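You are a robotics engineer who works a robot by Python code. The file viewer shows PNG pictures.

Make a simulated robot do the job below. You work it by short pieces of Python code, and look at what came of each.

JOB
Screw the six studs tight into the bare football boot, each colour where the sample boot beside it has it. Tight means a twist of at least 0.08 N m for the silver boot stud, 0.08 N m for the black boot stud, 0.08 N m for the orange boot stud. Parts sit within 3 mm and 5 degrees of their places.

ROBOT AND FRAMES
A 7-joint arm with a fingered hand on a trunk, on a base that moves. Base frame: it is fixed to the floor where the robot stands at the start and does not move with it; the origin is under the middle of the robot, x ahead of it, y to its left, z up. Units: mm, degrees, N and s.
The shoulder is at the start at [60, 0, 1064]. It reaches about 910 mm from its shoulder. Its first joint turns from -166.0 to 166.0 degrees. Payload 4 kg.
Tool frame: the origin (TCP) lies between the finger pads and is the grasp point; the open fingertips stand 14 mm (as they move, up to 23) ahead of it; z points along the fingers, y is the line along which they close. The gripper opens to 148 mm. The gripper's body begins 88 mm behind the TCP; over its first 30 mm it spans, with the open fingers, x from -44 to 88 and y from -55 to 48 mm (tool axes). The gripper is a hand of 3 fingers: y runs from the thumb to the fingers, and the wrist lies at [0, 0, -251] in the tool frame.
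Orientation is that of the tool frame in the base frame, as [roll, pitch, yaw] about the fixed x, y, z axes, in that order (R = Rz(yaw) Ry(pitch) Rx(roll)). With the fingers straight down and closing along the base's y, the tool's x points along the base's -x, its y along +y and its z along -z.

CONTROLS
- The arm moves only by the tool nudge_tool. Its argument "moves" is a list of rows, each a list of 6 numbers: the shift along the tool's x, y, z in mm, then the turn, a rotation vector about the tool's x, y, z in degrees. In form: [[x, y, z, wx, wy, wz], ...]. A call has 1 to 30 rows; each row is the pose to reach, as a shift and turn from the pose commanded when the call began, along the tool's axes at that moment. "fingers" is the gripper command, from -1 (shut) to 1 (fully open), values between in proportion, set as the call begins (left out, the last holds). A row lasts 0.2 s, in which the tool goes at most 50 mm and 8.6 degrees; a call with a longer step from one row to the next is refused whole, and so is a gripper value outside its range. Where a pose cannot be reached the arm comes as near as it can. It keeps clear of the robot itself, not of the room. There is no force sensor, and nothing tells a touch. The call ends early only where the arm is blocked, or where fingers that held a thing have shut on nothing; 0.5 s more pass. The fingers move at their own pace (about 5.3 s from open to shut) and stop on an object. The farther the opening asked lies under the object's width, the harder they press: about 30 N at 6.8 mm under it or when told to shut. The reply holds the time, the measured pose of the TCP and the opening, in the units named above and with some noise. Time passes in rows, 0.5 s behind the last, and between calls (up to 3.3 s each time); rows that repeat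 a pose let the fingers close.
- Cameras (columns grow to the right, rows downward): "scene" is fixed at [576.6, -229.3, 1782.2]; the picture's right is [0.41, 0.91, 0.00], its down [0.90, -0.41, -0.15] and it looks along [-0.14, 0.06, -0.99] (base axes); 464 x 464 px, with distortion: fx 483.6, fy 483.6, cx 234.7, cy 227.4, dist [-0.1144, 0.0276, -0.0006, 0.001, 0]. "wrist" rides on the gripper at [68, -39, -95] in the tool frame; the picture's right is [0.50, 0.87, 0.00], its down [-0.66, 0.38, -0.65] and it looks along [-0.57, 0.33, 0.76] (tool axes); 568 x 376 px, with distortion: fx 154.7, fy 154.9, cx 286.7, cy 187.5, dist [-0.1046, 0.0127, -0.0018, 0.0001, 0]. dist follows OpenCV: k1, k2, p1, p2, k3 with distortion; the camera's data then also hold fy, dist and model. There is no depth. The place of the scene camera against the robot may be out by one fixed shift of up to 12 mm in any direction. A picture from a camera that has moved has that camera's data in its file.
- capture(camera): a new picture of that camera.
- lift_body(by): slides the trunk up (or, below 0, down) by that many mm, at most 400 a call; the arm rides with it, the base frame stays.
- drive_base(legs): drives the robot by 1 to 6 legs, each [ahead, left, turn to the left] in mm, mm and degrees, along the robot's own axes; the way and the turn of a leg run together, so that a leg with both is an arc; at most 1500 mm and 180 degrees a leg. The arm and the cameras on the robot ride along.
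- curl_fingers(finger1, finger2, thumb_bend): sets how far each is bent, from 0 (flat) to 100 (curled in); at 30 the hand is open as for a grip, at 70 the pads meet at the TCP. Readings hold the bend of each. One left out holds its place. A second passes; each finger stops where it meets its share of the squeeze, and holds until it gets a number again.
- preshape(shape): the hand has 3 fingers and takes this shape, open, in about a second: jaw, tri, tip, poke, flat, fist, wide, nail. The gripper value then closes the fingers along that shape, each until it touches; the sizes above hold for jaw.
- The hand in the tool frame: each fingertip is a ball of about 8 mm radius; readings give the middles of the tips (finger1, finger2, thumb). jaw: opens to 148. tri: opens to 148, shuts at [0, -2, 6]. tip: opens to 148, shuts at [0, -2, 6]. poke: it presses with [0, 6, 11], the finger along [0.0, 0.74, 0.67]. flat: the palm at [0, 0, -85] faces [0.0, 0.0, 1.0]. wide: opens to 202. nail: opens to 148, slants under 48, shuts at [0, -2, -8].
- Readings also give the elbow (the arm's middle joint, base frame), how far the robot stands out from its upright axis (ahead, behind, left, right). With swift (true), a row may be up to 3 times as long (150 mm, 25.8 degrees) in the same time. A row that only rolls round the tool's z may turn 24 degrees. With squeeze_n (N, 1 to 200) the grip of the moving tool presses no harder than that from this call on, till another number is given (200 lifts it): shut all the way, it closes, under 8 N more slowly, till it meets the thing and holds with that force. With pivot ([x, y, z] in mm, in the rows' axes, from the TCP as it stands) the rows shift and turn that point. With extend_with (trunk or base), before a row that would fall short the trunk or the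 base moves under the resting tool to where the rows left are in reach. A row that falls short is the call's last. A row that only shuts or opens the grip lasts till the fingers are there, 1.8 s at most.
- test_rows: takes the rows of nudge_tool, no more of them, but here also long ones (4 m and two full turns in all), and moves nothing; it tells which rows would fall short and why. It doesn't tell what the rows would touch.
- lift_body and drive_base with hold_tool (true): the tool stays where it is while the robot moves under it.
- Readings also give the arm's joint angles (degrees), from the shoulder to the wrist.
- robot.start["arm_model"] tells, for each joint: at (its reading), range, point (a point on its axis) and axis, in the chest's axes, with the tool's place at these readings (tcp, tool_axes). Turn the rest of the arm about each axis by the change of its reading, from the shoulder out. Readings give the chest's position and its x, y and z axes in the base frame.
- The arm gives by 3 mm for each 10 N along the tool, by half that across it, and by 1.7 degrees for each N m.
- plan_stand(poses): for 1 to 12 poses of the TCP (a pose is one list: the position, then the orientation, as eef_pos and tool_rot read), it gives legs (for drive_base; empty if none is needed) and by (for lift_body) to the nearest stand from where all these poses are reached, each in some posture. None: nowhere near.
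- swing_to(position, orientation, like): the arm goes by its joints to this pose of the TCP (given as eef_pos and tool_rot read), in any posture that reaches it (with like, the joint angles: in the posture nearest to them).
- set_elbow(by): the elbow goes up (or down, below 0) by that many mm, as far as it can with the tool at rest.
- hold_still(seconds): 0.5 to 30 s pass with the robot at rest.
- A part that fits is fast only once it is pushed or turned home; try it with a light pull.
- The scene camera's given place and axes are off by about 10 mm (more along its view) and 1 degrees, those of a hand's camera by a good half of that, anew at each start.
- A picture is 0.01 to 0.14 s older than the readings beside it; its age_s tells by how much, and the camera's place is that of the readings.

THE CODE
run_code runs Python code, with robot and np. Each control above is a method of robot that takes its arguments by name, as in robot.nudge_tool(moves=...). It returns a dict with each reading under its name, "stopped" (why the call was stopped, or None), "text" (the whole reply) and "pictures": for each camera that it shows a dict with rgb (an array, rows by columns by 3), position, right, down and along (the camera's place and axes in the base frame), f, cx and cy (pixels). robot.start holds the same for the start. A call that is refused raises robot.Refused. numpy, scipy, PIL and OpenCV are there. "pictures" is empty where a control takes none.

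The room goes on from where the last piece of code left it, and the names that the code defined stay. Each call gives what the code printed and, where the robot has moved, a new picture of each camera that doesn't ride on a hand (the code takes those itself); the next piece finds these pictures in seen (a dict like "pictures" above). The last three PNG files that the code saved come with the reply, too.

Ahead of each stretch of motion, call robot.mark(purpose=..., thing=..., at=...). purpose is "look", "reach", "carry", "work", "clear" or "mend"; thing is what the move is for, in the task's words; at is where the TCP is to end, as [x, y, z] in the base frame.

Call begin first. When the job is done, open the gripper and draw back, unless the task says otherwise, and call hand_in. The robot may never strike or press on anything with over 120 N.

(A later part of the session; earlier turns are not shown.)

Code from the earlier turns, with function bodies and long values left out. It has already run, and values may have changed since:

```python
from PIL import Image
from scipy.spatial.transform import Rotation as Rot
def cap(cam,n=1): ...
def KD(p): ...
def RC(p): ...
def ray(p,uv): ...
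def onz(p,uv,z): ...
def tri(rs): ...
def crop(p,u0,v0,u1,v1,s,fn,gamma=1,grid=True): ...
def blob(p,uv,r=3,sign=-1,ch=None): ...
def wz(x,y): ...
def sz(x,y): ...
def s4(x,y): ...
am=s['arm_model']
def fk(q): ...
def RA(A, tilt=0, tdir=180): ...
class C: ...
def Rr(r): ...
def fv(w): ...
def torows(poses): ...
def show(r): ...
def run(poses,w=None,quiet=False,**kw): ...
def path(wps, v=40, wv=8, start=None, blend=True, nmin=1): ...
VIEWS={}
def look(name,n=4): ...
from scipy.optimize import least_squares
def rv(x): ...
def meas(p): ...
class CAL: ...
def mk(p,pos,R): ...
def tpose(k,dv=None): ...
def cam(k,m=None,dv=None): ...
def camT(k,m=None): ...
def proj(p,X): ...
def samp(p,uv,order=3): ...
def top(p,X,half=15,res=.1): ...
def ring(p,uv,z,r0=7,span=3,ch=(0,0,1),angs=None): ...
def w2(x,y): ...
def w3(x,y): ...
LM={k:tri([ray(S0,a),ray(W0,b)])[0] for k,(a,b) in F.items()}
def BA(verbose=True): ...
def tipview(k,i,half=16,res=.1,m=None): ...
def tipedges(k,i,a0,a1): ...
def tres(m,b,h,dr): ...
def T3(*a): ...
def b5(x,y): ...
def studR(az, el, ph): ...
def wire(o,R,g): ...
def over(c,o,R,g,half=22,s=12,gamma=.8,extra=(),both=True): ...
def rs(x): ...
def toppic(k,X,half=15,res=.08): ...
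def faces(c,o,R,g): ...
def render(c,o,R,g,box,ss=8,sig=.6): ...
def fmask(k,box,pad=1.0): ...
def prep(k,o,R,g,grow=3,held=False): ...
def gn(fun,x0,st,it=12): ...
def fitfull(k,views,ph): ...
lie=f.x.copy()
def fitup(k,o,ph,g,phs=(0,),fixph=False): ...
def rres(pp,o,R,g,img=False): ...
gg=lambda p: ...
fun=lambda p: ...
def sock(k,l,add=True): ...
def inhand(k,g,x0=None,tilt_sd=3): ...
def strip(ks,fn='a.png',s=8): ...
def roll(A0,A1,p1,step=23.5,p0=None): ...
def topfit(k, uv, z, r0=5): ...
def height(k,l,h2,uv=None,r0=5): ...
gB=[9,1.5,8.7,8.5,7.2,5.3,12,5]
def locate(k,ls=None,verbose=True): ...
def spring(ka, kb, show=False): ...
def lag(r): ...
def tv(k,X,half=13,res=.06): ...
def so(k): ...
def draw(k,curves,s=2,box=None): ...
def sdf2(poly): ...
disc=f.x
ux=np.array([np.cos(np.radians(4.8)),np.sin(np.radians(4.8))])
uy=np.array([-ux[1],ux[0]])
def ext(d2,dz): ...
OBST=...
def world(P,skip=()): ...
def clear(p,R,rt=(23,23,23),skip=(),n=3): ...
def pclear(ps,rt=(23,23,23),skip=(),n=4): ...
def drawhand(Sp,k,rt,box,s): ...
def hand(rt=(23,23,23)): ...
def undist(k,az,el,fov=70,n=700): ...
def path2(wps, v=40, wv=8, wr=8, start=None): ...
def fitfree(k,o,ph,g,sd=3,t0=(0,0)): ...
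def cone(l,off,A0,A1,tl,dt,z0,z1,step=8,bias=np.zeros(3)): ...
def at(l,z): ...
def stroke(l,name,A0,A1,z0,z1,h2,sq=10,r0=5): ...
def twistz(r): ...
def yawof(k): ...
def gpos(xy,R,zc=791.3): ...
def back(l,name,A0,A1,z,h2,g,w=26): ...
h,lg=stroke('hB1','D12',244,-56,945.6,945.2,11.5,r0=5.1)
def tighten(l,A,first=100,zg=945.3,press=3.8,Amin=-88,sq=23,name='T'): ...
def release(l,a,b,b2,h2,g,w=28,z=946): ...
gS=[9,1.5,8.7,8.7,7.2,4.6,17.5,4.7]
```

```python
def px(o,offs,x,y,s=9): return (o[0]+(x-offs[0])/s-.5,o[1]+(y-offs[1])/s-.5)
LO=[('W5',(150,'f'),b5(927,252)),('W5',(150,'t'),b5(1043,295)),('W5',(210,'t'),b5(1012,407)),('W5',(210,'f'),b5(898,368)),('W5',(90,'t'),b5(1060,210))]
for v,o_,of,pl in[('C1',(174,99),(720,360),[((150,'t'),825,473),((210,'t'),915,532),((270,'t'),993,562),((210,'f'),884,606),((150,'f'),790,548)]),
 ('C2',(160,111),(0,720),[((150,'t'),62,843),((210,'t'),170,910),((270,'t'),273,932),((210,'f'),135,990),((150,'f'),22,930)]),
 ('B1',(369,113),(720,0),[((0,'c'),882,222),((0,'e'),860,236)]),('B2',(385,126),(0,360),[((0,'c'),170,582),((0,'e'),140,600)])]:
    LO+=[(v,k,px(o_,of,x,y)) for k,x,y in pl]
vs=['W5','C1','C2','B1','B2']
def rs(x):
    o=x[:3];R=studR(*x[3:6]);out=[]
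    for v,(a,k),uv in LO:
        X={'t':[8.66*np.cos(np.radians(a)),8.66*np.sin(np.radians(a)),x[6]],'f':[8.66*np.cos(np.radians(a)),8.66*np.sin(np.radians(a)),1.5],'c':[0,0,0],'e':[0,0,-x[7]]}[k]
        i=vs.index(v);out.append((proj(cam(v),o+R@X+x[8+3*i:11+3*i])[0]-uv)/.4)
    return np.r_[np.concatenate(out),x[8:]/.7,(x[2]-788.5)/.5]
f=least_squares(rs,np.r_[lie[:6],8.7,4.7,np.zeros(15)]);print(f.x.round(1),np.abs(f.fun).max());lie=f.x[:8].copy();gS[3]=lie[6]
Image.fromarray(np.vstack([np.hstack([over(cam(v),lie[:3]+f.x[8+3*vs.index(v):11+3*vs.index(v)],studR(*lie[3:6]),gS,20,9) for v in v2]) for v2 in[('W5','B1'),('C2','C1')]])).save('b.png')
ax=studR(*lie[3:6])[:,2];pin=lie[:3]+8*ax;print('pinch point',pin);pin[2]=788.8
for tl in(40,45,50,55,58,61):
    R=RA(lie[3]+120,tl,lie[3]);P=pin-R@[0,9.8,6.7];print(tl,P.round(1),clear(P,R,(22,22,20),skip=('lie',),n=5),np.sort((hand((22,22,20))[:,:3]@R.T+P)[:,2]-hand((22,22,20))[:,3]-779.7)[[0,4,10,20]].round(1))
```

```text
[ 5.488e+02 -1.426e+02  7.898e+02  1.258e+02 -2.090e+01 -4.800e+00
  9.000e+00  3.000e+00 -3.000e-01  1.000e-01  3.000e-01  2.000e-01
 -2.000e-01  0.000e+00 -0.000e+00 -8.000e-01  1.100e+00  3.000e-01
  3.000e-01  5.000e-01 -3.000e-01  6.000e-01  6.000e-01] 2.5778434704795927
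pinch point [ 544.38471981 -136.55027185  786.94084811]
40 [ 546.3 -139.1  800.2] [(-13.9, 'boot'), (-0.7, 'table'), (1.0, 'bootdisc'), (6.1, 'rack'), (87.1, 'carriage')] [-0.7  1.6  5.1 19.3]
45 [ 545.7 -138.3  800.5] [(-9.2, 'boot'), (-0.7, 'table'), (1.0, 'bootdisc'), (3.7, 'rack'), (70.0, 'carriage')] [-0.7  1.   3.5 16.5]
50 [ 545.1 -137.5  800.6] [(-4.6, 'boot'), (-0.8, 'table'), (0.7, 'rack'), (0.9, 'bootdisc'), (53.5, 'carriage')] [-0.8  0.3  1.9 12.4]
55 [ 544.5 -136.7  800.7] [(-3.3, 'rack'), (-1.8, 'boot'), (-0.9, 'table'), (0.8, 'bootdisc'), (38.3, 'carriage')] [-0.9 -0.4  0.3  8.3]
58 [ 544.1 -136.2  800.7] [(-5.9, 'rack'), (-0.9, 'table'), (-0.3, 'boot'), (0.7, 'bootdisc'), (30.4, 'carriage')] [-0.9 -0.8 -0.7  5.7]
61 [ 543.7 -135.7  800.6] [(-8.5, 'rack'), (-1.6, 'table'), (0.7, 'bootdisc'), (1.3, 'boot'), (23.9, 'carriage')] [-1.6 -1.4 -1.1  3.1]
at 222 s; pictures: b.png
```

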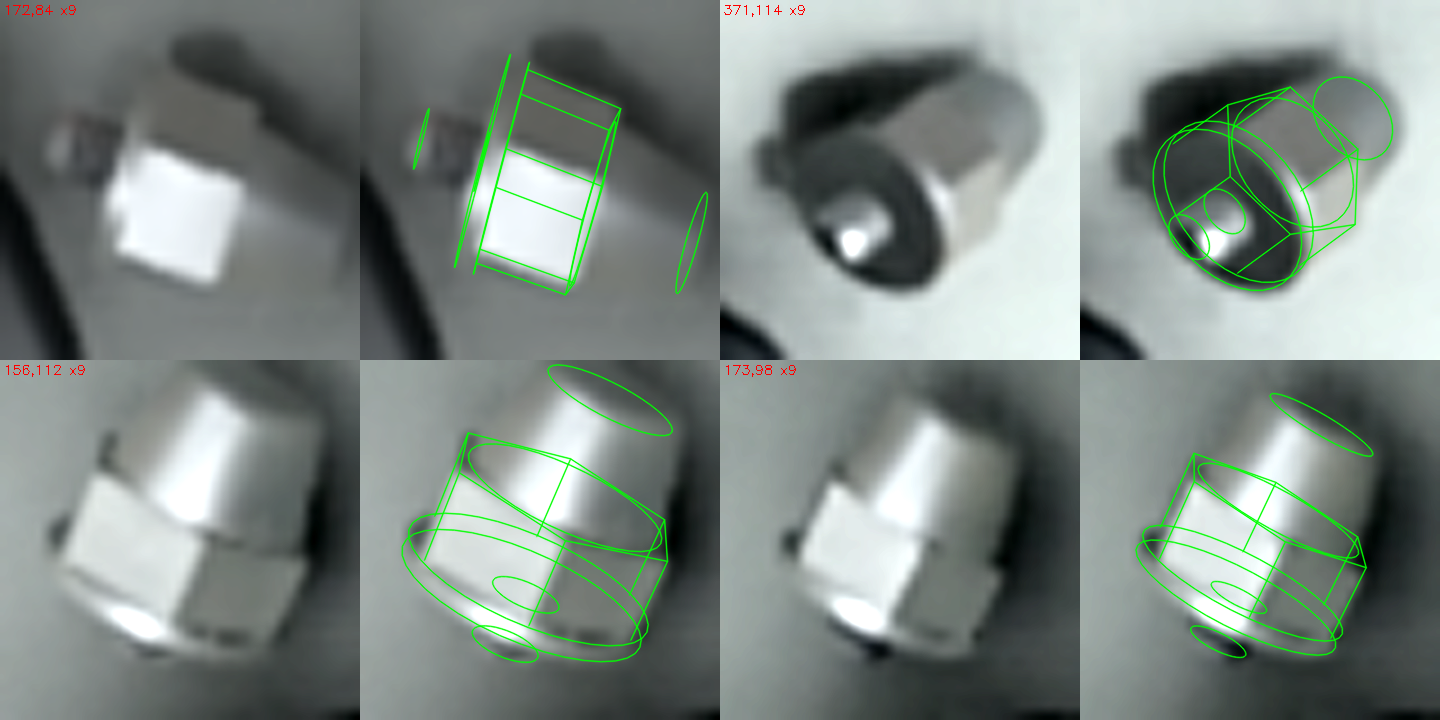

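```python
lie[4]=-19.5;lie[2]=789.6
hc=np.array([587.9,-153.7])
def rim(back,half,z,n=80):
    a=np.radians(np.linspace(-90,90,n));L=back+10
    return np.c_[hc+np.outer(10-L*np.cos(a),ux)+np.outer(half*np.sin(a),uy),np.full(n,z)]
# border between blue upper and white collar
E={'W5':[(10,59.5),(50,68.5),(85,87.5),(112,107),(130,131),(137,152)],'W3':[(150,94.5),(165,103),(178,120),(185,138)],'W6':[(340,272.5),(352,269.5),(365,269)],'W2':[(256,146.3),(265,149),(272,156)],'C1':[(145,174),(160,171.5)]}
def rs(x):
    P=rim(*x,n=400);return np.concatenate([np.linalg.norm(proj(cam(v),P)[None]-np.array(u)[:,None],axis=2).min(1) for v,u in E.items()])
f=least_squares(rs,[26,27,840],diff_step=1e-3,loss='soft_l1');print('collar',f.x.round(1),f.fun.round(1));col=f.x
def circ(c_,r_,z): a=np.radians(np.arange(0,360,3));return np.c_[c_[0]+r_*np.cos(a),c_[1]+r_*np.sin(a),0*a+z]
E2={'W5':[(108,63),(140,69),(163,88),(178,118),(178,145),(155,163)],'D1':[(115,122),(122,100),(145,90),(180,101),(203,127),(210,152)],'C1':[(185,160),(195,143),(215,139),(240,146)]}
def rs(x): return np.concatenate([[np.hypot(*(onz(cam(v),u,x[3])[:2]-x[:2]))-x[2] for u in us] for v,us in E2.items()]+[[(x[3]-784)/2]])
f=least_squares(rs,[*disc,784]);print('disc',f.x.round(1),f.fun.round(1));disc=f.x[:3];dz=f.x[3]
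cv=[(rim(*col),(255,0,0)),(circ(disc,disc[2],dz),(0,255,0)),(rim(col[0],col[1],870),(255,255,0)),(rim(col[0],col[1],900),(255,255,0))]
Image.fromarray(np.vstack([np.hstack([draw('W5',cv,3,(0,30,230,260)),draw('W3',cv,3,(0,30,230,260))]),np.hstack([draw('C1',cv,3,(50,120,280,350)),draw('B1',cv,3,(300,120,530,350))])])).save('a.png')
crop(VIEWS['D15'],150,135,430,225,5,'b.png')
```

```text
collar [ 30.6  33.3 837.8] [1.8 1.4 1.  0.5 1.1 0.8 2.  1.  0.9 0.5 2.6 2.6 2.3 0.1 0.6 0.2 0.1 1.2]
disc [ 610.8 -151.5   44.6  781.2] [-0.9  2.2  2.6  0.3 -1.6  0.7  1.1 -0.7 -0.8  0.5 -0.  -0.7 -0.5 -1.3
 -1.2  0.3 -1.4]
at 222 s; pictures: a.png, b.png
```

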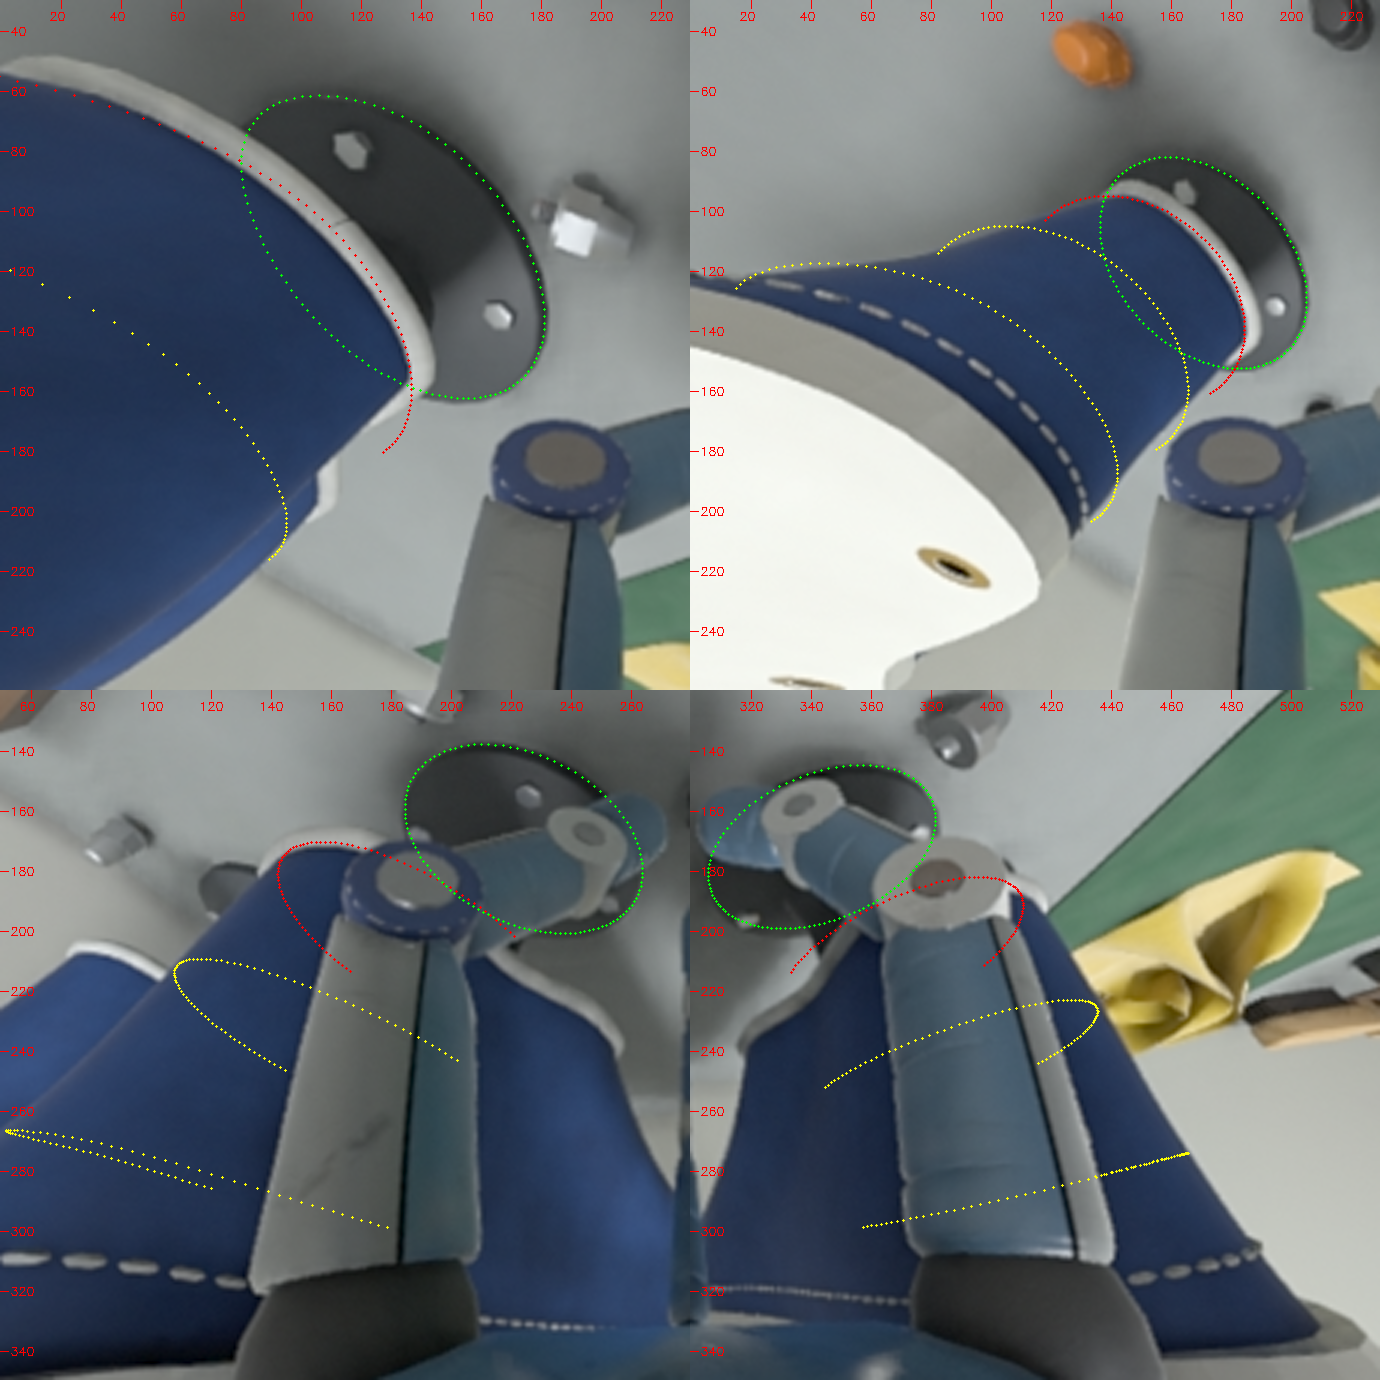

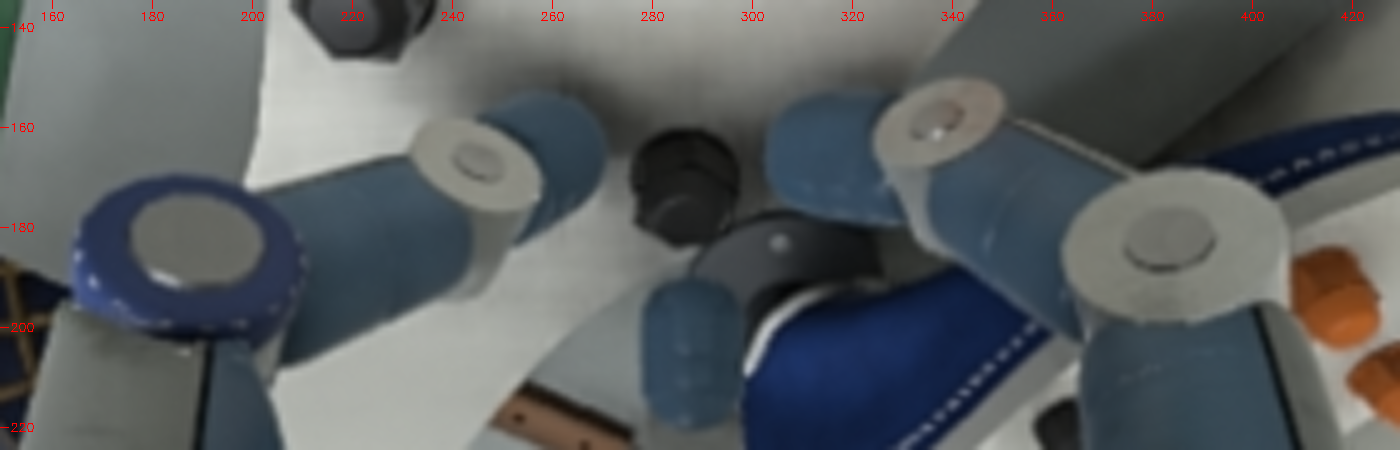

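```python
def onplane(k,i,uv,d0):
    az=np.radians([30,150,-90][i]);lat=np.array([-np.sin(az),np.cos(az),0]);o,d=ray(camT(k),uv);lat*=np.sign(lat@o)
    X=o+d*(d0-lat@o)/(lat@d);return np.array([X[:2]@[np.cos(az),np.sin(az)],X[2]])
q5=lambda x,y:(150+x/5-.5,135+y/5-.5)
for nm,i,d0,pts in[('f1 knuckle',0,10,[(1063,250),(1180,168),(1288,240),(1170,323)]),('f1 distal',0,9,[(875,140),(950,78),(1005,108),(925,168)]),('th knuckle',2,10,[(72,250),(180,174),(308,262),(195,330)]),('th distal',2,9,[(410,148),(460,117),(543,180),(495,211)])]:
    e=np.array([onplane('D15',i,q5(*u),d0) for u in pts]);f=least_squares(lambda x:np.hypot(*(e-x[:2]).T)-x[2],[*e.mean(0),10]);print(nm,f.x.round(1))
for k,pts in[('W9',[(2,(258.5,172.5)),(2,(205,186)),(0,(324.5,163.5)),(0,(369.5,185.5))])]:
    print([onplane(k,i,u,10).round(1) for i,u in pts])
def fine(rt):
    S=[];tag=[]
    for i,(az,r_) in enumerate(zip(np.radians([30,150,-90]),rt)):
        u=np.array([np.cos(az),np.sin(az),0]);lat=np.array([-u[1],u[0],0]);I=lambda a:np.interp(r_,[14,22,82],a)
        J=[(r_,6.7),(I([32,38.5,77]),I([-9,-9.5,-15.6])) if i<2 else (I([25,33,77]),I([-13.5,-14,-17])),(I([47,52,66]),I([-39,-41,-47])),(35,-90)]
        J=[u*a+[0,0,z] for a,z in J]
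        for j,(a,b,rad) in enumerate(zip(J,J[1:],[9,9.3,11.3])):
            for t in np.linspace(0,1,7): S.append([*(a+(b-a)*t),rad]);tag.append(f'f{i}l{j}')
        for a in np.radians(np.arange(0,360,30)):
            for sg in(-1,1): S.append([*(J[2]+10*(u*np.cos(a)+[0,0,np.sin(a)])+sg*9*lat),1.5]);tag.append(f'f{i}k')
    H=hand()[72:];return np.r_[np.array(S),H],tag+['body']*len(H)
def fclear(p,R,rt,keys):
    H,tag=fine(rt);Pw=H[:,:3]@R.T+p;W=world(Pw);W['boot']=W['boot']+2*(Pw[:,2]<900);W['table2']=np.where([t.endswith('l0') for t in tag],99,W['table'])
    return {k:(round(float((W[k]-H[:,3]).min()),1),tag[(W[k]-H[:,3]).argmin()]) for k in keys}
ax=studR(*lie[3:6])[:,2];pin=lie[:3]+8*ax;print('pinch point',pin);pin[2]=788.8
for azp in(116,121,126):
  for tl in(46,49,52,55):
    R=RA(azp+120,tl,azp);P=pin-R@[0,10,6.7];print(azp,tl,fclear(P,R,(22,22,18),['boot','rack','bootdisc','table','table2','carriage']))
```

```text
f1 knuckle [ 51.5 -40.9   8.6]
f1 distal [ 39.1 -10.1   7.9]
th knuckle [ 52.4 -41.2   8.6]
th distal [ 32.9 -13.4   8. ]
[array([ 24.9, -14.7]), array([ 46.4, -39.1]), array([ 31.4, -10.6]), array([ 46.1, -39.6])]
pinch point [ 544.34652278 -136.49734298  786.92954513]
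116 46 {'boot': (-4.3, 'f2k'), 'rack': (4.2, 'f0k'), 'bootdisc': (1.7, 'f1l0'), 'table': (-0.6, 'f0l0'), 'table2': (4.4, 'f0l1'), 'carriage': (89.0, 'body')}
116 49 {'boot': (-1.5, 'f2k'), 'rack': (1.8, 'f0k'), 'bootdisc': (1.7, 'f1l0'), 'table': (-0.7, 'f0l0'), 'table2': (3.4, 'f0l1'), 'carriage': (81.4, 'body')}
116 52 {'boot': (1.2, 'f2k'), 'rack': (-0.7, 'f0k'), 'bootdisc': (1.6, 'f1l0'), 'table': (-0.7, 'f0l0'), 'table2': (2.5, 'f0l1'), 'carriage': (74.5, 'body')}
116 55 {'boot': (3.0, 'f2l1'), 'rack': (-2.5, 'f0k'), 'bootdisc': (1.6, 'f1l0'), 'table': (-0.7, 'f0l0'), 'table2': (1.5, 'f0l1'), 'carriage': (68.3, 'body')}
121 46 {'boot': (-4.6, 'f2k'), 'rack': (4.2, 'f0k'), 'bootdisc': (3.1, 'f1l0'), 'table': (-0.6, 'f0l0'), 'table2': (4.4, 'f0l1'), 'carriage': (77.1, 'body')}
121 49 {'boot': (-1.7, 'f2k'), 'rack': (1.8, 'f0k'), 'bootdisc': (3.0, 'f1l0'), 'table': (-0.7, 'f0l0'), 'table2': (3.4, 'f0l1'), 'carriage': (68.3, 'body')}
121 52 {'boot': (0.9, 'f2l1'), 'rack': (-0.7, 'f0k'), 'bootdisc': (3.0, 'f1l0'), 'table': (-0.7, 'f0l0'), 'table2': (2.5, 'f0l1'), 'carriage': (60.0, 'body')}
121 55 {'boot': (2.7, 'f2l1'), 'rack': (-3.1, 'f0k'), 'bootdisc': (3.0, 'f1l0'), 'table': (-0.7, 'f0l0'), 'table2': (1.5, 'f0l1'), 'carriage': (52.5, 'body')}
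126 46 {'boot': (-4.9, 'f2k'), 'rack': (4.2, 'f0k'), 'bootdisc': (4.5, 'f1l0'), 'table': (-0.6, 'f0l0'), 'table2': (4.4, 'f0l1'), 'carriage': (66.4, 'body')}
126 49 {'boot': (-1.7, 'f2k'), 'rack': (1.8, 'f0k'), 'bootdisc': (4.5, 'f1l0'), 'table': (-0.7, 'f0l0'), 'table2': (3.4, 'f0l1'), 'carriage': (56.4, 'body')}
126 52 {'boot': (0.6, 'f2l1'), 'rack': (-0.7, 'f0k'), 'bootdisc': (4.5, 'f1l0'), 'table': (-0.7, 'f0l0'), 'table2': (2.5, 'f0l1'), 'carriage': (46.8, 'body')}
126 55 {'boot': (2.4, 'f2l1'), 'rack': (-3.1, 'f0k'), 'bootdisc': (4.4, 'f1l0'), 'table': (-0.7, 'f0l0'), 'table2': (1.5, 'f0l1'), 'carriage': (37.9, 'body')}
at 222 s; pictures: none, as the robot has not moved
```

```python
def fine(rt):
    S=[];tag=[]
    for i,(az,r_) in enumerate(zip(np.radians([30,150,-90]),rt)):
        u=np.array([np.cos(az),np.sin(az),0]);lat=np.array([-u[1],u[0],0]);I=lambda a:np.interp(r_,[14,22,82],a)
        J=[(r_,6.7),(I([31.4,39,77]),I([-10.5,-10,-15.6])) if i<2 else (I([25,33,77]),I([-14.5,-13.5,-17])),(I([46.2,52,66]),I([-39.3,-41,-47])),(35,-90)]
        J=[u*a+[0,0,z] for a,z in J]
        for j,(a,b,rad) in enumerate(zip(J,J[1:],[9,9,10])):
            for t in np.linspace(0,1,7): S.append([*(a+(b-a)*t),rad]);tag.append(f'f{i}l{j}')
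        for a in np.radians(np.arange(0,360,30)):
            for sg in(-1,1): S.append([*(J[2]+7.7*(u*np.cos(a)+[0,0,np.sin(a)])+sg*8.7*lat),1.5]);tag.append(f'f{i}k')
    H=hand()[72:];return np.r_[np.array(S),H],tag+['body']*len(H)
lim=np.array(am['range'],float)
def ik(p,R,q0):
    ch=np.array([108,0,1063.8])
    def rs(q):
        t,Rq,pts=fk(q);return np.r_[t+ch-p,Rot.from_matrix(Rq@R.T).as_rotvec(degrees=True)*3,(q-q0)*.01]
    f=least_squares(rs,np.clip(q0,lim[:,0]+.1,lim[:,1]-.1),bounds=(lim[:,0],lim[:,1]));return f.x,np.abs(f.fun[:6]).max()
def ikpath(ps,q0,every=3):
    q=np.array(q0,float)
    for i,(p,R) in enumerate(ps):
        q,e=ik(p,R,q)
        if i%every==0 or e>.5 or i==len(ps)-1: print(i,q.round(),round(e,1),'elbow',(fk(q)[2][3]+[108,0,1064]).round())
    return q
AZ=125.5;T1=50.5;PC=np.array([0,10,6.7])
Rp=RA(AZ+120,T1,AZ);Pp=pin-Rp@PC;print(fclear(Pp,Rp,(22,22,18),['boot','rack','bootdisc','table','table2','carriage']),fclear(Pp,Rp,(22,22,22),['boot']))
pre=Pp-Rp[:,2]*30+[0,0,4]
psA=path2([([650,-110,985],100,8,AZ),([530,-70,930],215,35,AZ),(Pp-Rp[:,2]*70+[0,0,15],AZ+120,T1,AZ),(pre,AZ+120,T1,AZ)],wr=18,wv=9,v=32,start=(C.p,42,0,0))
print(len(psA),pclear(psA,(22,)*3,skip=()))
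q=ikpath(psA+[(Pp,Rp)],C.r['joint angles'])
T2=109.5-T1
def ins(td,h=11.5,l='hS2',T=None): R=RA(td-60,T or T2,td);return LM[l]+[0,0,h]-R@PC,R
for td in(200,185,160,140,120,95,70):
    P,R=ins(td);print(td,P.round(),ik(P,R,np.array([0,10,-10,130,0,-30,-60.]))[0].round(),fclear(P,R,(19,19,82),['boot','sample','carriage','table']),fclear(P,R,(19,19,65),['boot']))
```

```text
{'boot': (0.1, 'f2l0'), 'rack': (2.4, 'f0l1'), 'bootdisc': (4.3, 'f1l0'), 'table': (-0.7, 'f0l0'), 'table2': (3.4, 'f0l1'), 'carriage': (52.7, 'body')} {'boot': (-2.6, 'f2l0')}
16 [(7.6, 'boot', 15), (11.2, 'hB1', 0), (14.0, 'lie', 15), (14.9, 'rack', 15)]
0 [-12.  50. -53.  71.  38.  76.  31.] 0.0 elbow [ 439.   27. 1265.]
3 [-26.  31. -49.  95.  22.  58.  -8.] 0.0 elbow [ 356.   59. 1339.]
6 [-36.  19. -47. 116.   0.  37. -34.] 0.0 elbow [ 292.   57. 1374.]
9 [-53.  14. -53. 134. -34.  25. -41.] 0.0 elbow [ 251.   63. 1386.]
12 [-77.  48. -72. 147. -58.  -3. -36.] 0.6 elbow [ 260.  243. 1281.]
13 [-79.  67. -69. 147. -54. -11. -38.] 4.1 elbow [ 260.  303. 1184.]
15 [-75.  81. -68. 145. -43. -25. -41.] 0.0 elbow [ 290.  314. 1100.]
16 [-70.  88. -66. 142. -40. -28. -42.] 0.0 elbow [ 314.  305. 1063.]
200 [ 576. -139.  936.] [ 28.  23. -19. 140. -76. -60.  22.] {'boot': (1.7, 'f1l0'), 'sample': (99.3, 'f1k'), 'carriage': (109.9, 'body'), 'table': (73.6, 'f2l0')} {'boot': (-1.5, 'f2l0')}
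185 [ 575. -136.  936.] [ 15.  20. -26. 147. -56. -56.  21.] {'boot': (1.7, 'f1l0'), 'sample': (107.3, 'f1k'), 'carriage': (108.9, 'body'), 'table': (73.6, 'f2l0')} {'boot': (1.7, 'f1l0')}
160 [ 576. -131.  936.] [-40.  22. -59. 147. -17. -32.  31.] {'boot': (1.7, 'f1l0'), 'sample': (121.4, 'f1l0'), 'carriage': (117.4, 'body'), 'table': (73.6, 'f2l0')} {'boot': (1.7, 'f1l0')}
140 [ 578. -128.  936.] [-24.  20. -22. 147.  51. -43.  -9.] {'boot': (1.7, 'f0l0'), 'sample': (130.5, 'f1l0'), 'carriage': (126.3, 'body'), 'table': (73.6, 'f2l0')} {'boot': (1.7, 'f0l0')}
120 [ 581. -125.  936.] [-11.  24.   1. 137.  84. -55. -23.] {'boot': (1.7, 'f0l0'), 'sample': (135.6, 'f1l0'), 'carriage': (157.0, 'body'), 'table': (73.6, 'f2l0')} {'boot': (1.7, 'f0l0')}
95 [ 585. -124.  936.] [ -6.  33.   8. 117. 110. -71. -31.] {'boot': (1.7, 'f0l0'), 'sample': (141.9, 'f0l0'), 'carriage': (197.7, 'body'), 'table': (73.6, 'f2l0')} {'boot': (1.7, 'f0l0')}
70 [ 590. -125.  936.] [ -0.  44.  12.  95. 125. -89. -32.] {'boot': (1.7, 'f0l0'), 'sample': (135.0, 'f0l0'), 'carriage': (214.5, 'f1k'), 'table': (73.6, 'f2l0')} {'boot': (1.7, 'f0l0')}
at 222 s; pictures: none, as the robot has not moved
```

```python
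robot.mark(purpose='reach',thing='silver boot stud',at=Pp.round().tolist())
t0=tpose('D16')[0]-CAL.v['D16'][:3];r0=C.r
r=robot.drive_base(legs=[[-100,0,0]]);print(r['text']);C.r=r
dch=np.array(r['chest position'])-r0['chest position'];print(dch,np.array(r['eef_pos'])-t0)
C.p=C.p+[dch[0],dch[1],0];BX=r['chest position'][0]
look('E0');locate('E0');show(r)
def ik(p,R,q0):
    ch=np.array([BX,0,1063.8])
    def rs(q):
        t,Rq,pts=fk(q);return np.r_[t+ch-p,Rot.from_matrix(Rq@R.T).as_rotvec(degrees=True)*3,(q-q0)*.01]
    f=least_squares(rs,np.clip(q0,lim[:,0]+.1,lim[:,1]-.1),bounds=(lim[:,0],lim[:,1]));return f.x,np.abs(f.fun[:6]).max()
mid=Pp-Rp[:,2]*62+[0,0,10]
psA=path2([([570,-110,980],100,8,AZ),([510,-70,920],205,32,AZ),(mid,AZ+120,T1,AZ)],wr=18,wv=9,v=32,start=(C.p,42,0,0))
print(len(psA),pclear(psA,(22,)*3,skip=()))
q=ikpath(psA+[(Pp,Rp)],C.r['joint angles'])
for td in(185,160,140,120,95): P,R=ins(td);print(td,ik(P,R,q)[0].round())
def unwrapped(ps):
    rows=np.array(torows(ps));prev=np.zeros(3)
    for w in rows:
        v=w[3:];n=np.linalg.norm(v)
        if n>1e-6:
            alt=v/n*(n-360)
            if np.linalg.norm(alt-prev)<np.linalg.norm(v-prev): w[3:]=alt
        prev=w[3:].copy()
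    return rows.tolist()
print(robot.test_rows(moves=unwrapped(psA+[(Pp,Rp)]))['text'])
```

```text
time_s: 223.0
eef_pos: [614.2, -171.9, 965.9]
tool_rot: [179.6, 0.1, 12.3]
grip_width: 29.4
shape: jaw
bend: [62.0, 63.0, 62.0]
fingertips: [[18.5, 10.9, 6.0], [-19.4, 11.2, 6.1], [0.3, -23.2, 6.7]]
joint angles: [-9.2, 52.6, -53.2, 66.4, 40.0, 78.7, 38.6]
elbow: [347.5, 14.8, 1252.4]
trunk travel left (down, up): [-499.0, 91.0]
robot x, y, heading: [9.5, 1.7, -0.0]
stands out: [690.0, 292.0, 312.0, 263.0]
chest position: [7.4, 0.2, 1063.5]
chest axes: [[1.0, -0.0009, 0.0004], [0.0009, 1.0, -0.0001], [-0.0004, 0.0001, 1.0]]
[-1.008e+02 -2.000e-01 -1.000e-01] [-100.29148435    0.62832478    1.26868911]
E0 used ['hS2'] tool [ 613.45 -171.23  965.68] corr [-0.49  0.92  0.22] vs cmd [-1.65 -0.87 -0.32] res 0.9
t 223.0 pos [614.2, -171.9, 965.9] err [-0.9 -1.5 -0.1] rerr [-0.41  0.01  0.3 ] w 29.4 tips [[18.5, 10.9, 6.0], [-19.4, 11.2, 6.1], [0.3, -23.2, 6.7]] q [-9.2, 52.6, -53.2, 66.4, 40.0, 78.7, 38.6] stop None
14 [(20.6, 'boot', 0), (39.0, 'rack', 13), (47.9, 'lie', 13), (48.8, 'table', 13)]
0 [-11.  50. -52.  70.  38.  76.  31.] 0.0 elbow [ 440.   26. 1264.]
3 [-24.  34. -47.  91.  23.  59. -10.] 0.0 elbow [ 372.   60. 1328.]
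6 [-31.  26. -42. 109.   5.  38. -40.] 0.0 elbow [ 329.   68. 1354.]
9 [-43.  25. -45. 123. -21.  24. -57.] 0.0 elbow [ 307.   95. 1358.]
12 [-60.  55. -60. 130. -36.   1. -61.] 0.0 elbow [ 337.  232. 1244.]
14 [-54.  73. -60. 123. -34. -10. -61.] 0.0 elbow [ 387.  246. 1144.]
185 [ -9.  33. -42. 133. -48. -56.  36.]
160 [-25.  29. -39. 137.  -3. -38.  22.]
140 [-47.  40. -53. 130.  37. -22.  13.]
120 [ -64.   79.  -83.  116. -119.  -22. -154.]
95 [ -56.   94.  -94.   93. -134.  -58. -119.]
every row is in reach
fingertips at the last pose, as now bent (base frame): [[527.0, -149.0, 787.0], [558.0, -127.0, 787.0], [555.0, -155.0, 814.0]]
at 223 s; pictures: scene
```

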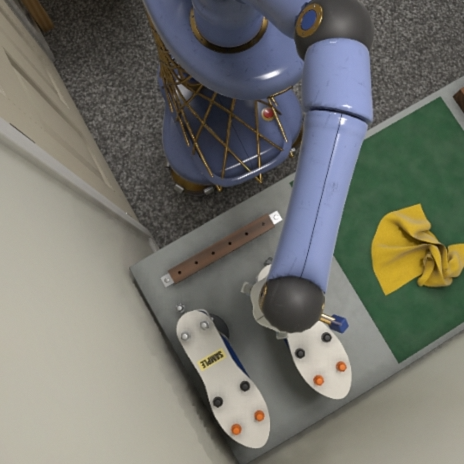

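```python
mid=Pp-Rp[:,2]*34+[0,0,7]
psA=path2([([570,-110,980],100,8,AZ),([510,-70,920],205,32,AZ),(Pp-Rp[:,2]*66+[0,0,12],AZ+120,T1,AZ),(mid,AZ+120,T1,AZ)],wr=15,wv=8,v=28,start=(C.p,42,0,0))
print(len(psA),pclear(psA,(22,)*3))
r=run(psA,swift=True)
look('E1',6);locate('E1',['r1','r2','r3','r4','r5','r6'])
crop(VIEWS['E1'],0,0,568,376,2,'w.png')
Image.fromarray(over(cam('E1'),lie[:3],studR(*lie[3:6]),gS,26,12)).save('a.png')
```

```text
18 [(10.2, 'boot', 17), (19.5, 'lie', 17), (19.8, 'rack', 17), (28.0, 'table', 17)]
t 227.1 pos [529.1, -119.4, 827.8] err [-0.7 -3.3 -1.6] rerr [-0.34  0.13  0.1 ] w 29.4 tips [[18.5, 10.9, 6.0], [-19.4, 11.2, 6.1], [0.3, -23.2, 6.7]] q [-58.7, 68.2, -61.3, 127.1, -37.7, -7.3, -59.2] stop None
E1 used ['r3', 'r4', 'r5'] tool [ 529.1  -118.39  827.09] corr [-0.74  1.22 -0.18] vs cmd [-0.7  -2.29 -2.32] res 1.4
at 227 s; pictures: scene, w.png, a.png
```

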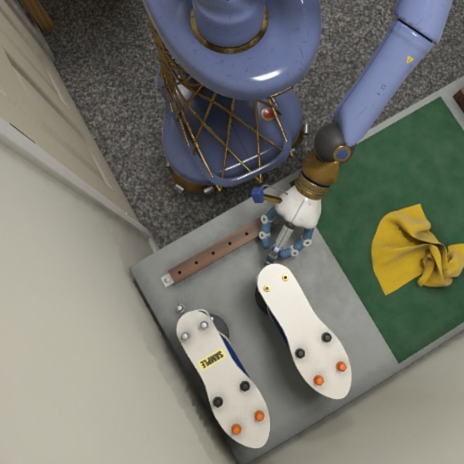

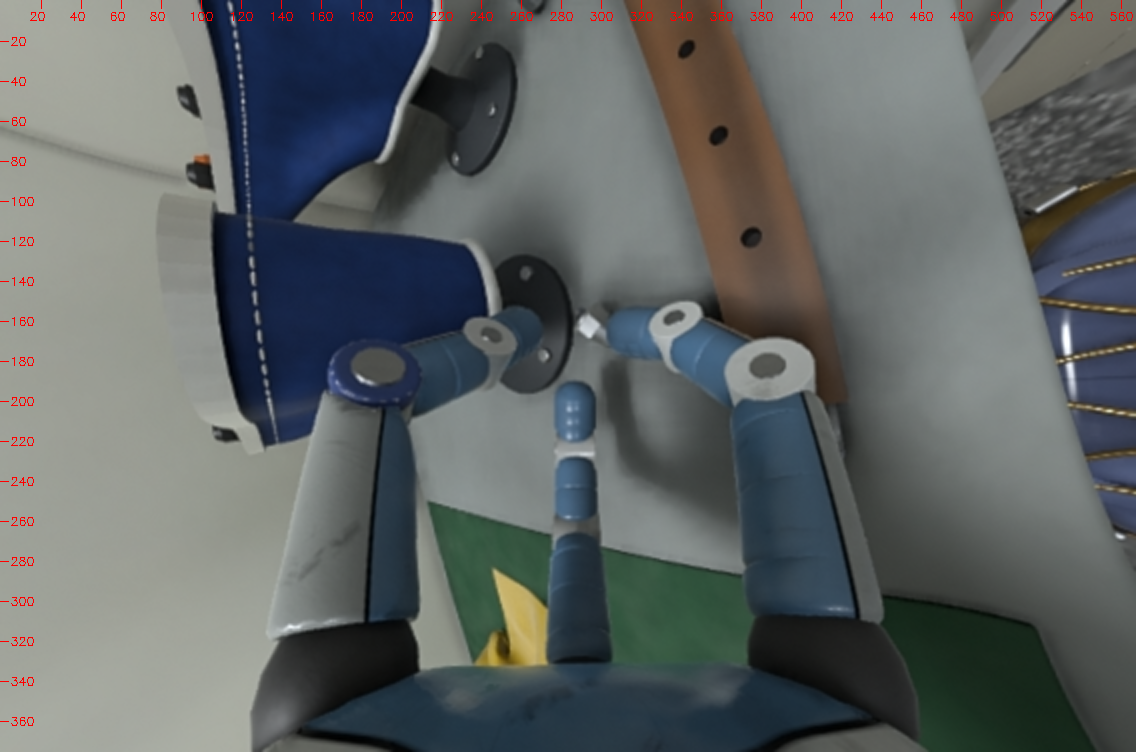

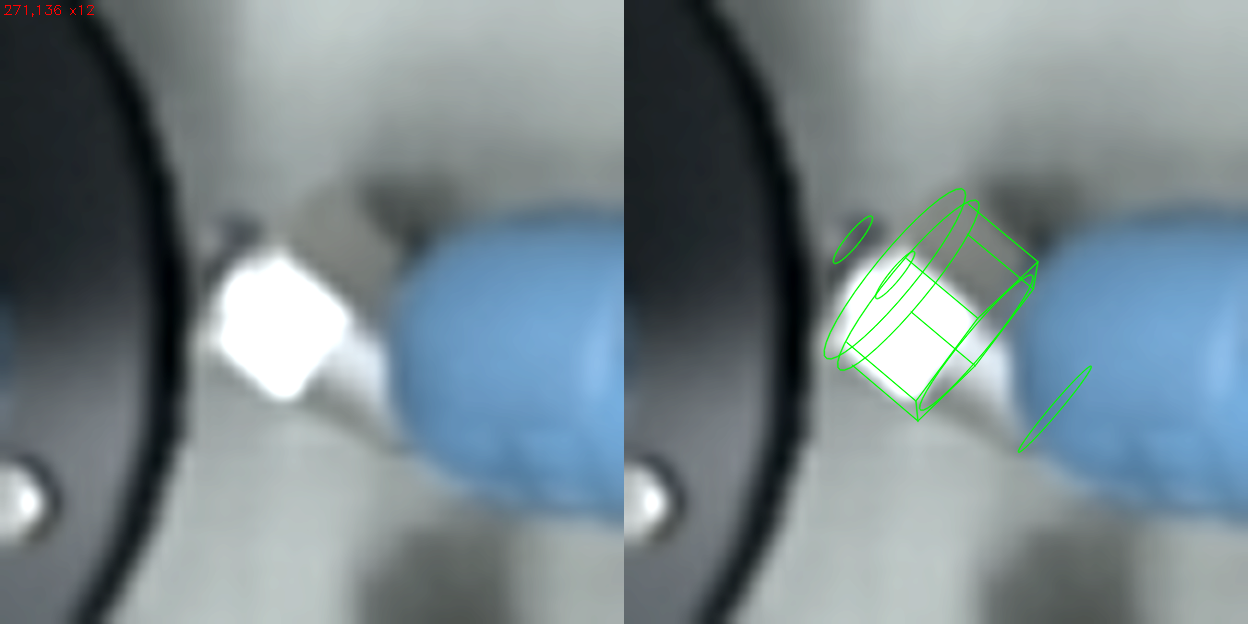

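```python
RK=['r1','r2','r3','r4','r5','r6']
r=robot.curl_fingers(finger1=61.5,finger2=61.5,thumb_bend=67);C.r=r;show(r);lag(r)
t,R=tpose('E1');pin=lie[:3]+7.8*ax+[.2,-.2,0];pin[2]=789.7
d=pin-R@PC-t;print(d)
r=run(path([(C.p+d-R[:,2]*9+[0,0,4],C.R)],v=10))
look('E2',6);t,R=locate('E2',RK);d=pin-R@PC-t;print(d,R.T@d)
crop(VIEWS['E2'],170,90,450,270,5,'w.png')
Image.fromarray(over(cam('E2'),lie[:3],studR(*lie[3:6]),gS,26,12)).save('a.png')
```

```text
t 227.9 pos [529.1, -119.4, 828.1] err [-0.7 -3.3 -1.3] rerr [-0.28  0.05  0.1 ] w 18.2 tips [[21.1, 12.7, 6.8], [-21.5, 12.6, 5.8], [-0.2, -13.7, 5.7]] q [-58.7, 68.2, -61.4, 127.2, -37.6, -7.3, -59.2] stop None
  lag [ 1.  -0.4 -0.8] mean -0.1 r [24.6 24.9 13.7]
[ 16.27737008 -19.3677817  -25.40744529]
t 229.2 pos [540.1, -131.7, 812.2] err [-2.  -1.9 -1.5] rerr [-0.28  0.05  0.1 ] w 18.2 tips [[21.1, 12.7, 6.8], [-21.5, 12.6, 5.8], [-0.2, -13.7, 5.7]] q [-55.6, 71.7, -60.6, 124.3, -36.9, -9.1, -58.9] stop None
E2 used ['r3', 'r4', 'r5'] tool [ 540.73 -131.36  811.83] corr [-0.27  1.    0.3 ] vs cmd [-1.32 -1.56 -1.87] res 1.5
[  4.64214744  -6.41045833 -10.15291505] [-0.08997885  2.82846269 12.55853875]
at 229 s; pictures: scene, w.png, a.png
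```

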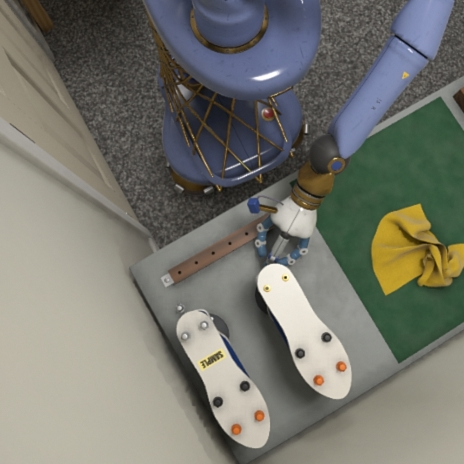

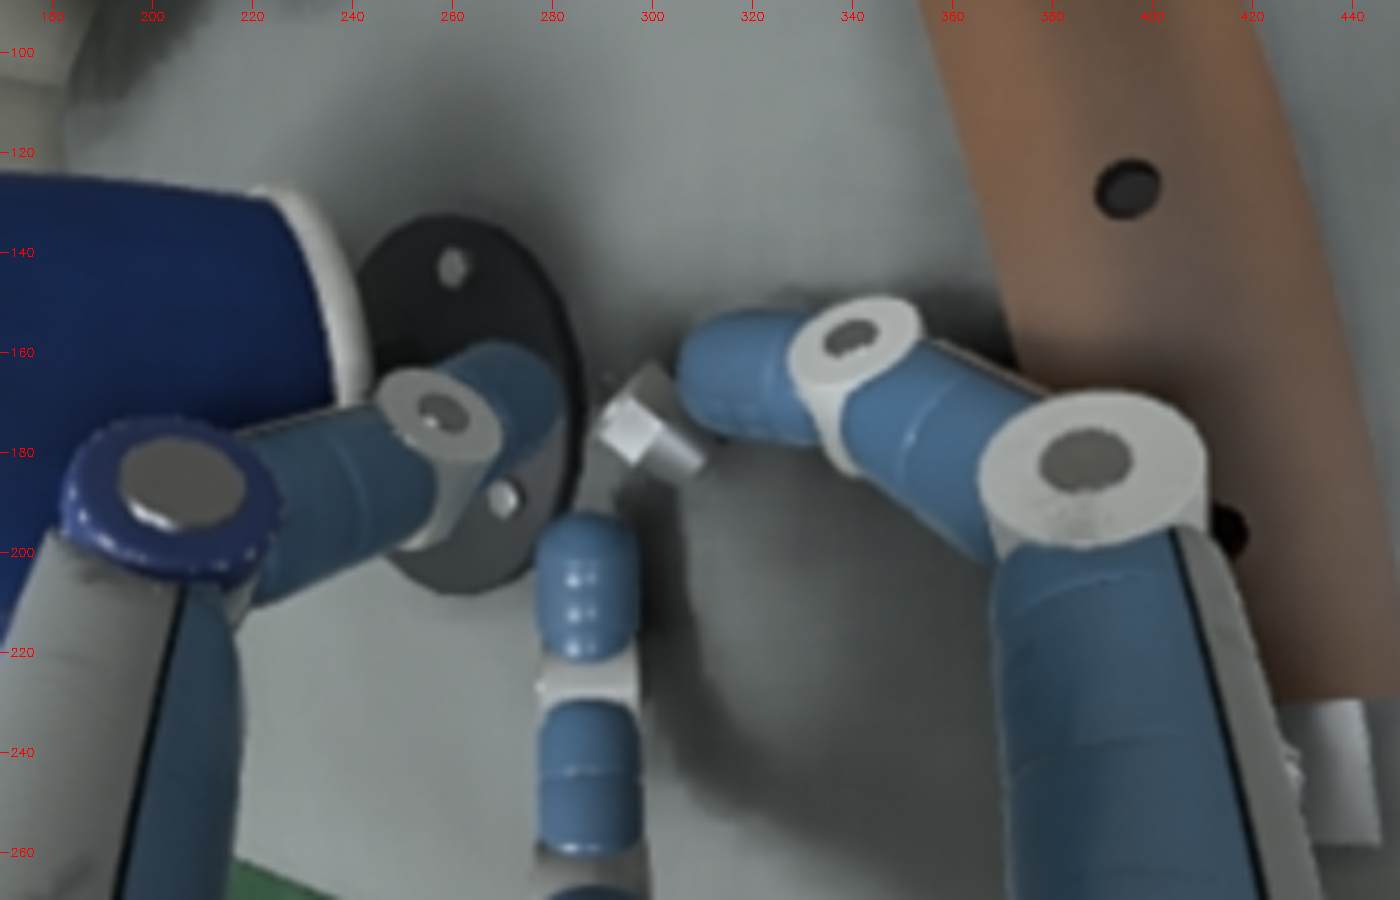

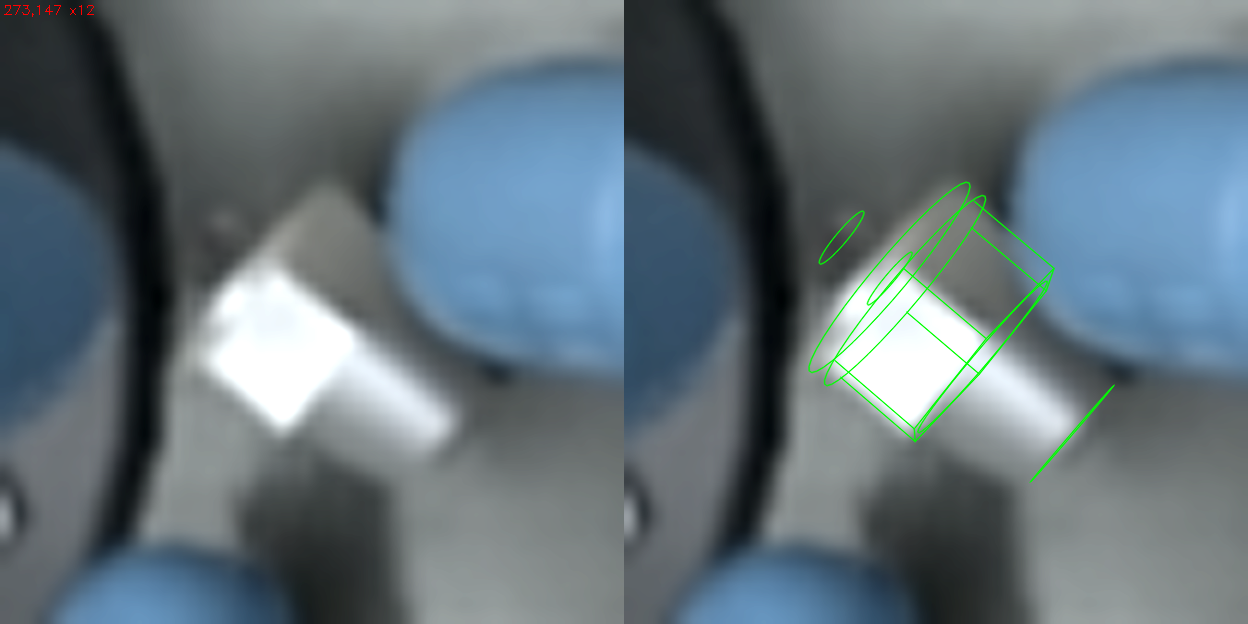

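```python
r=run(path([(C.p+d,C.R)],v=7))
look('E3',6);t,R=locate('E3',RK);d=pin-R@PC-t;print(d,R.T@d);lag(r)
Rs=studR(*lie[3:6]);print('tips in stud frame',((np.array(r['fingertips'])@R.T+t-lie[:3])@Rs).round(1))
crop(VIEWS['E3'],170,90,450,270,5,'w.png')
Image.fromarray(over(cam('E3'),lie[:3],studR(*lie[3:6]),gS,26,12)).save('a.png')
```

```text
t 230.5 pos [546.3, -139.4, 801.5] err [-0.4 -3.2 -2.1] rerr [-0.28  0.05  0.1 ] w 18.2 tips [[21.1, 12.7, 6.8], [-21.5, 12.6, 5.8], [-0.2, -13.7, 5.7]] q [-54.1, 73.6, -60.2, 122.9, -36.3, -10.1, -58.6] stop None
E3 used ['r4', 'r5', 'r6'] tool [ 545.93 -137.84  802.63] corr [-0.24  1.05  1.03] vs cmd [-0.76 -1.63 -0.92] res 1.2
[-0.56671187  0.0879668  -0.94599121] [0.40607578 0.98731635 0.29001512]
  lag [ 1.  -0.4 -0.8] mean -0.1 r [24.6 24.9 13.7]
tips in stud frame [[ -3.6  20.4   8.3]
 [ -0.7 -22.1   8.6]
 [-16.2  -2.  -13.8]]
at 231 s; pictures: scene, w.png, a.png
```

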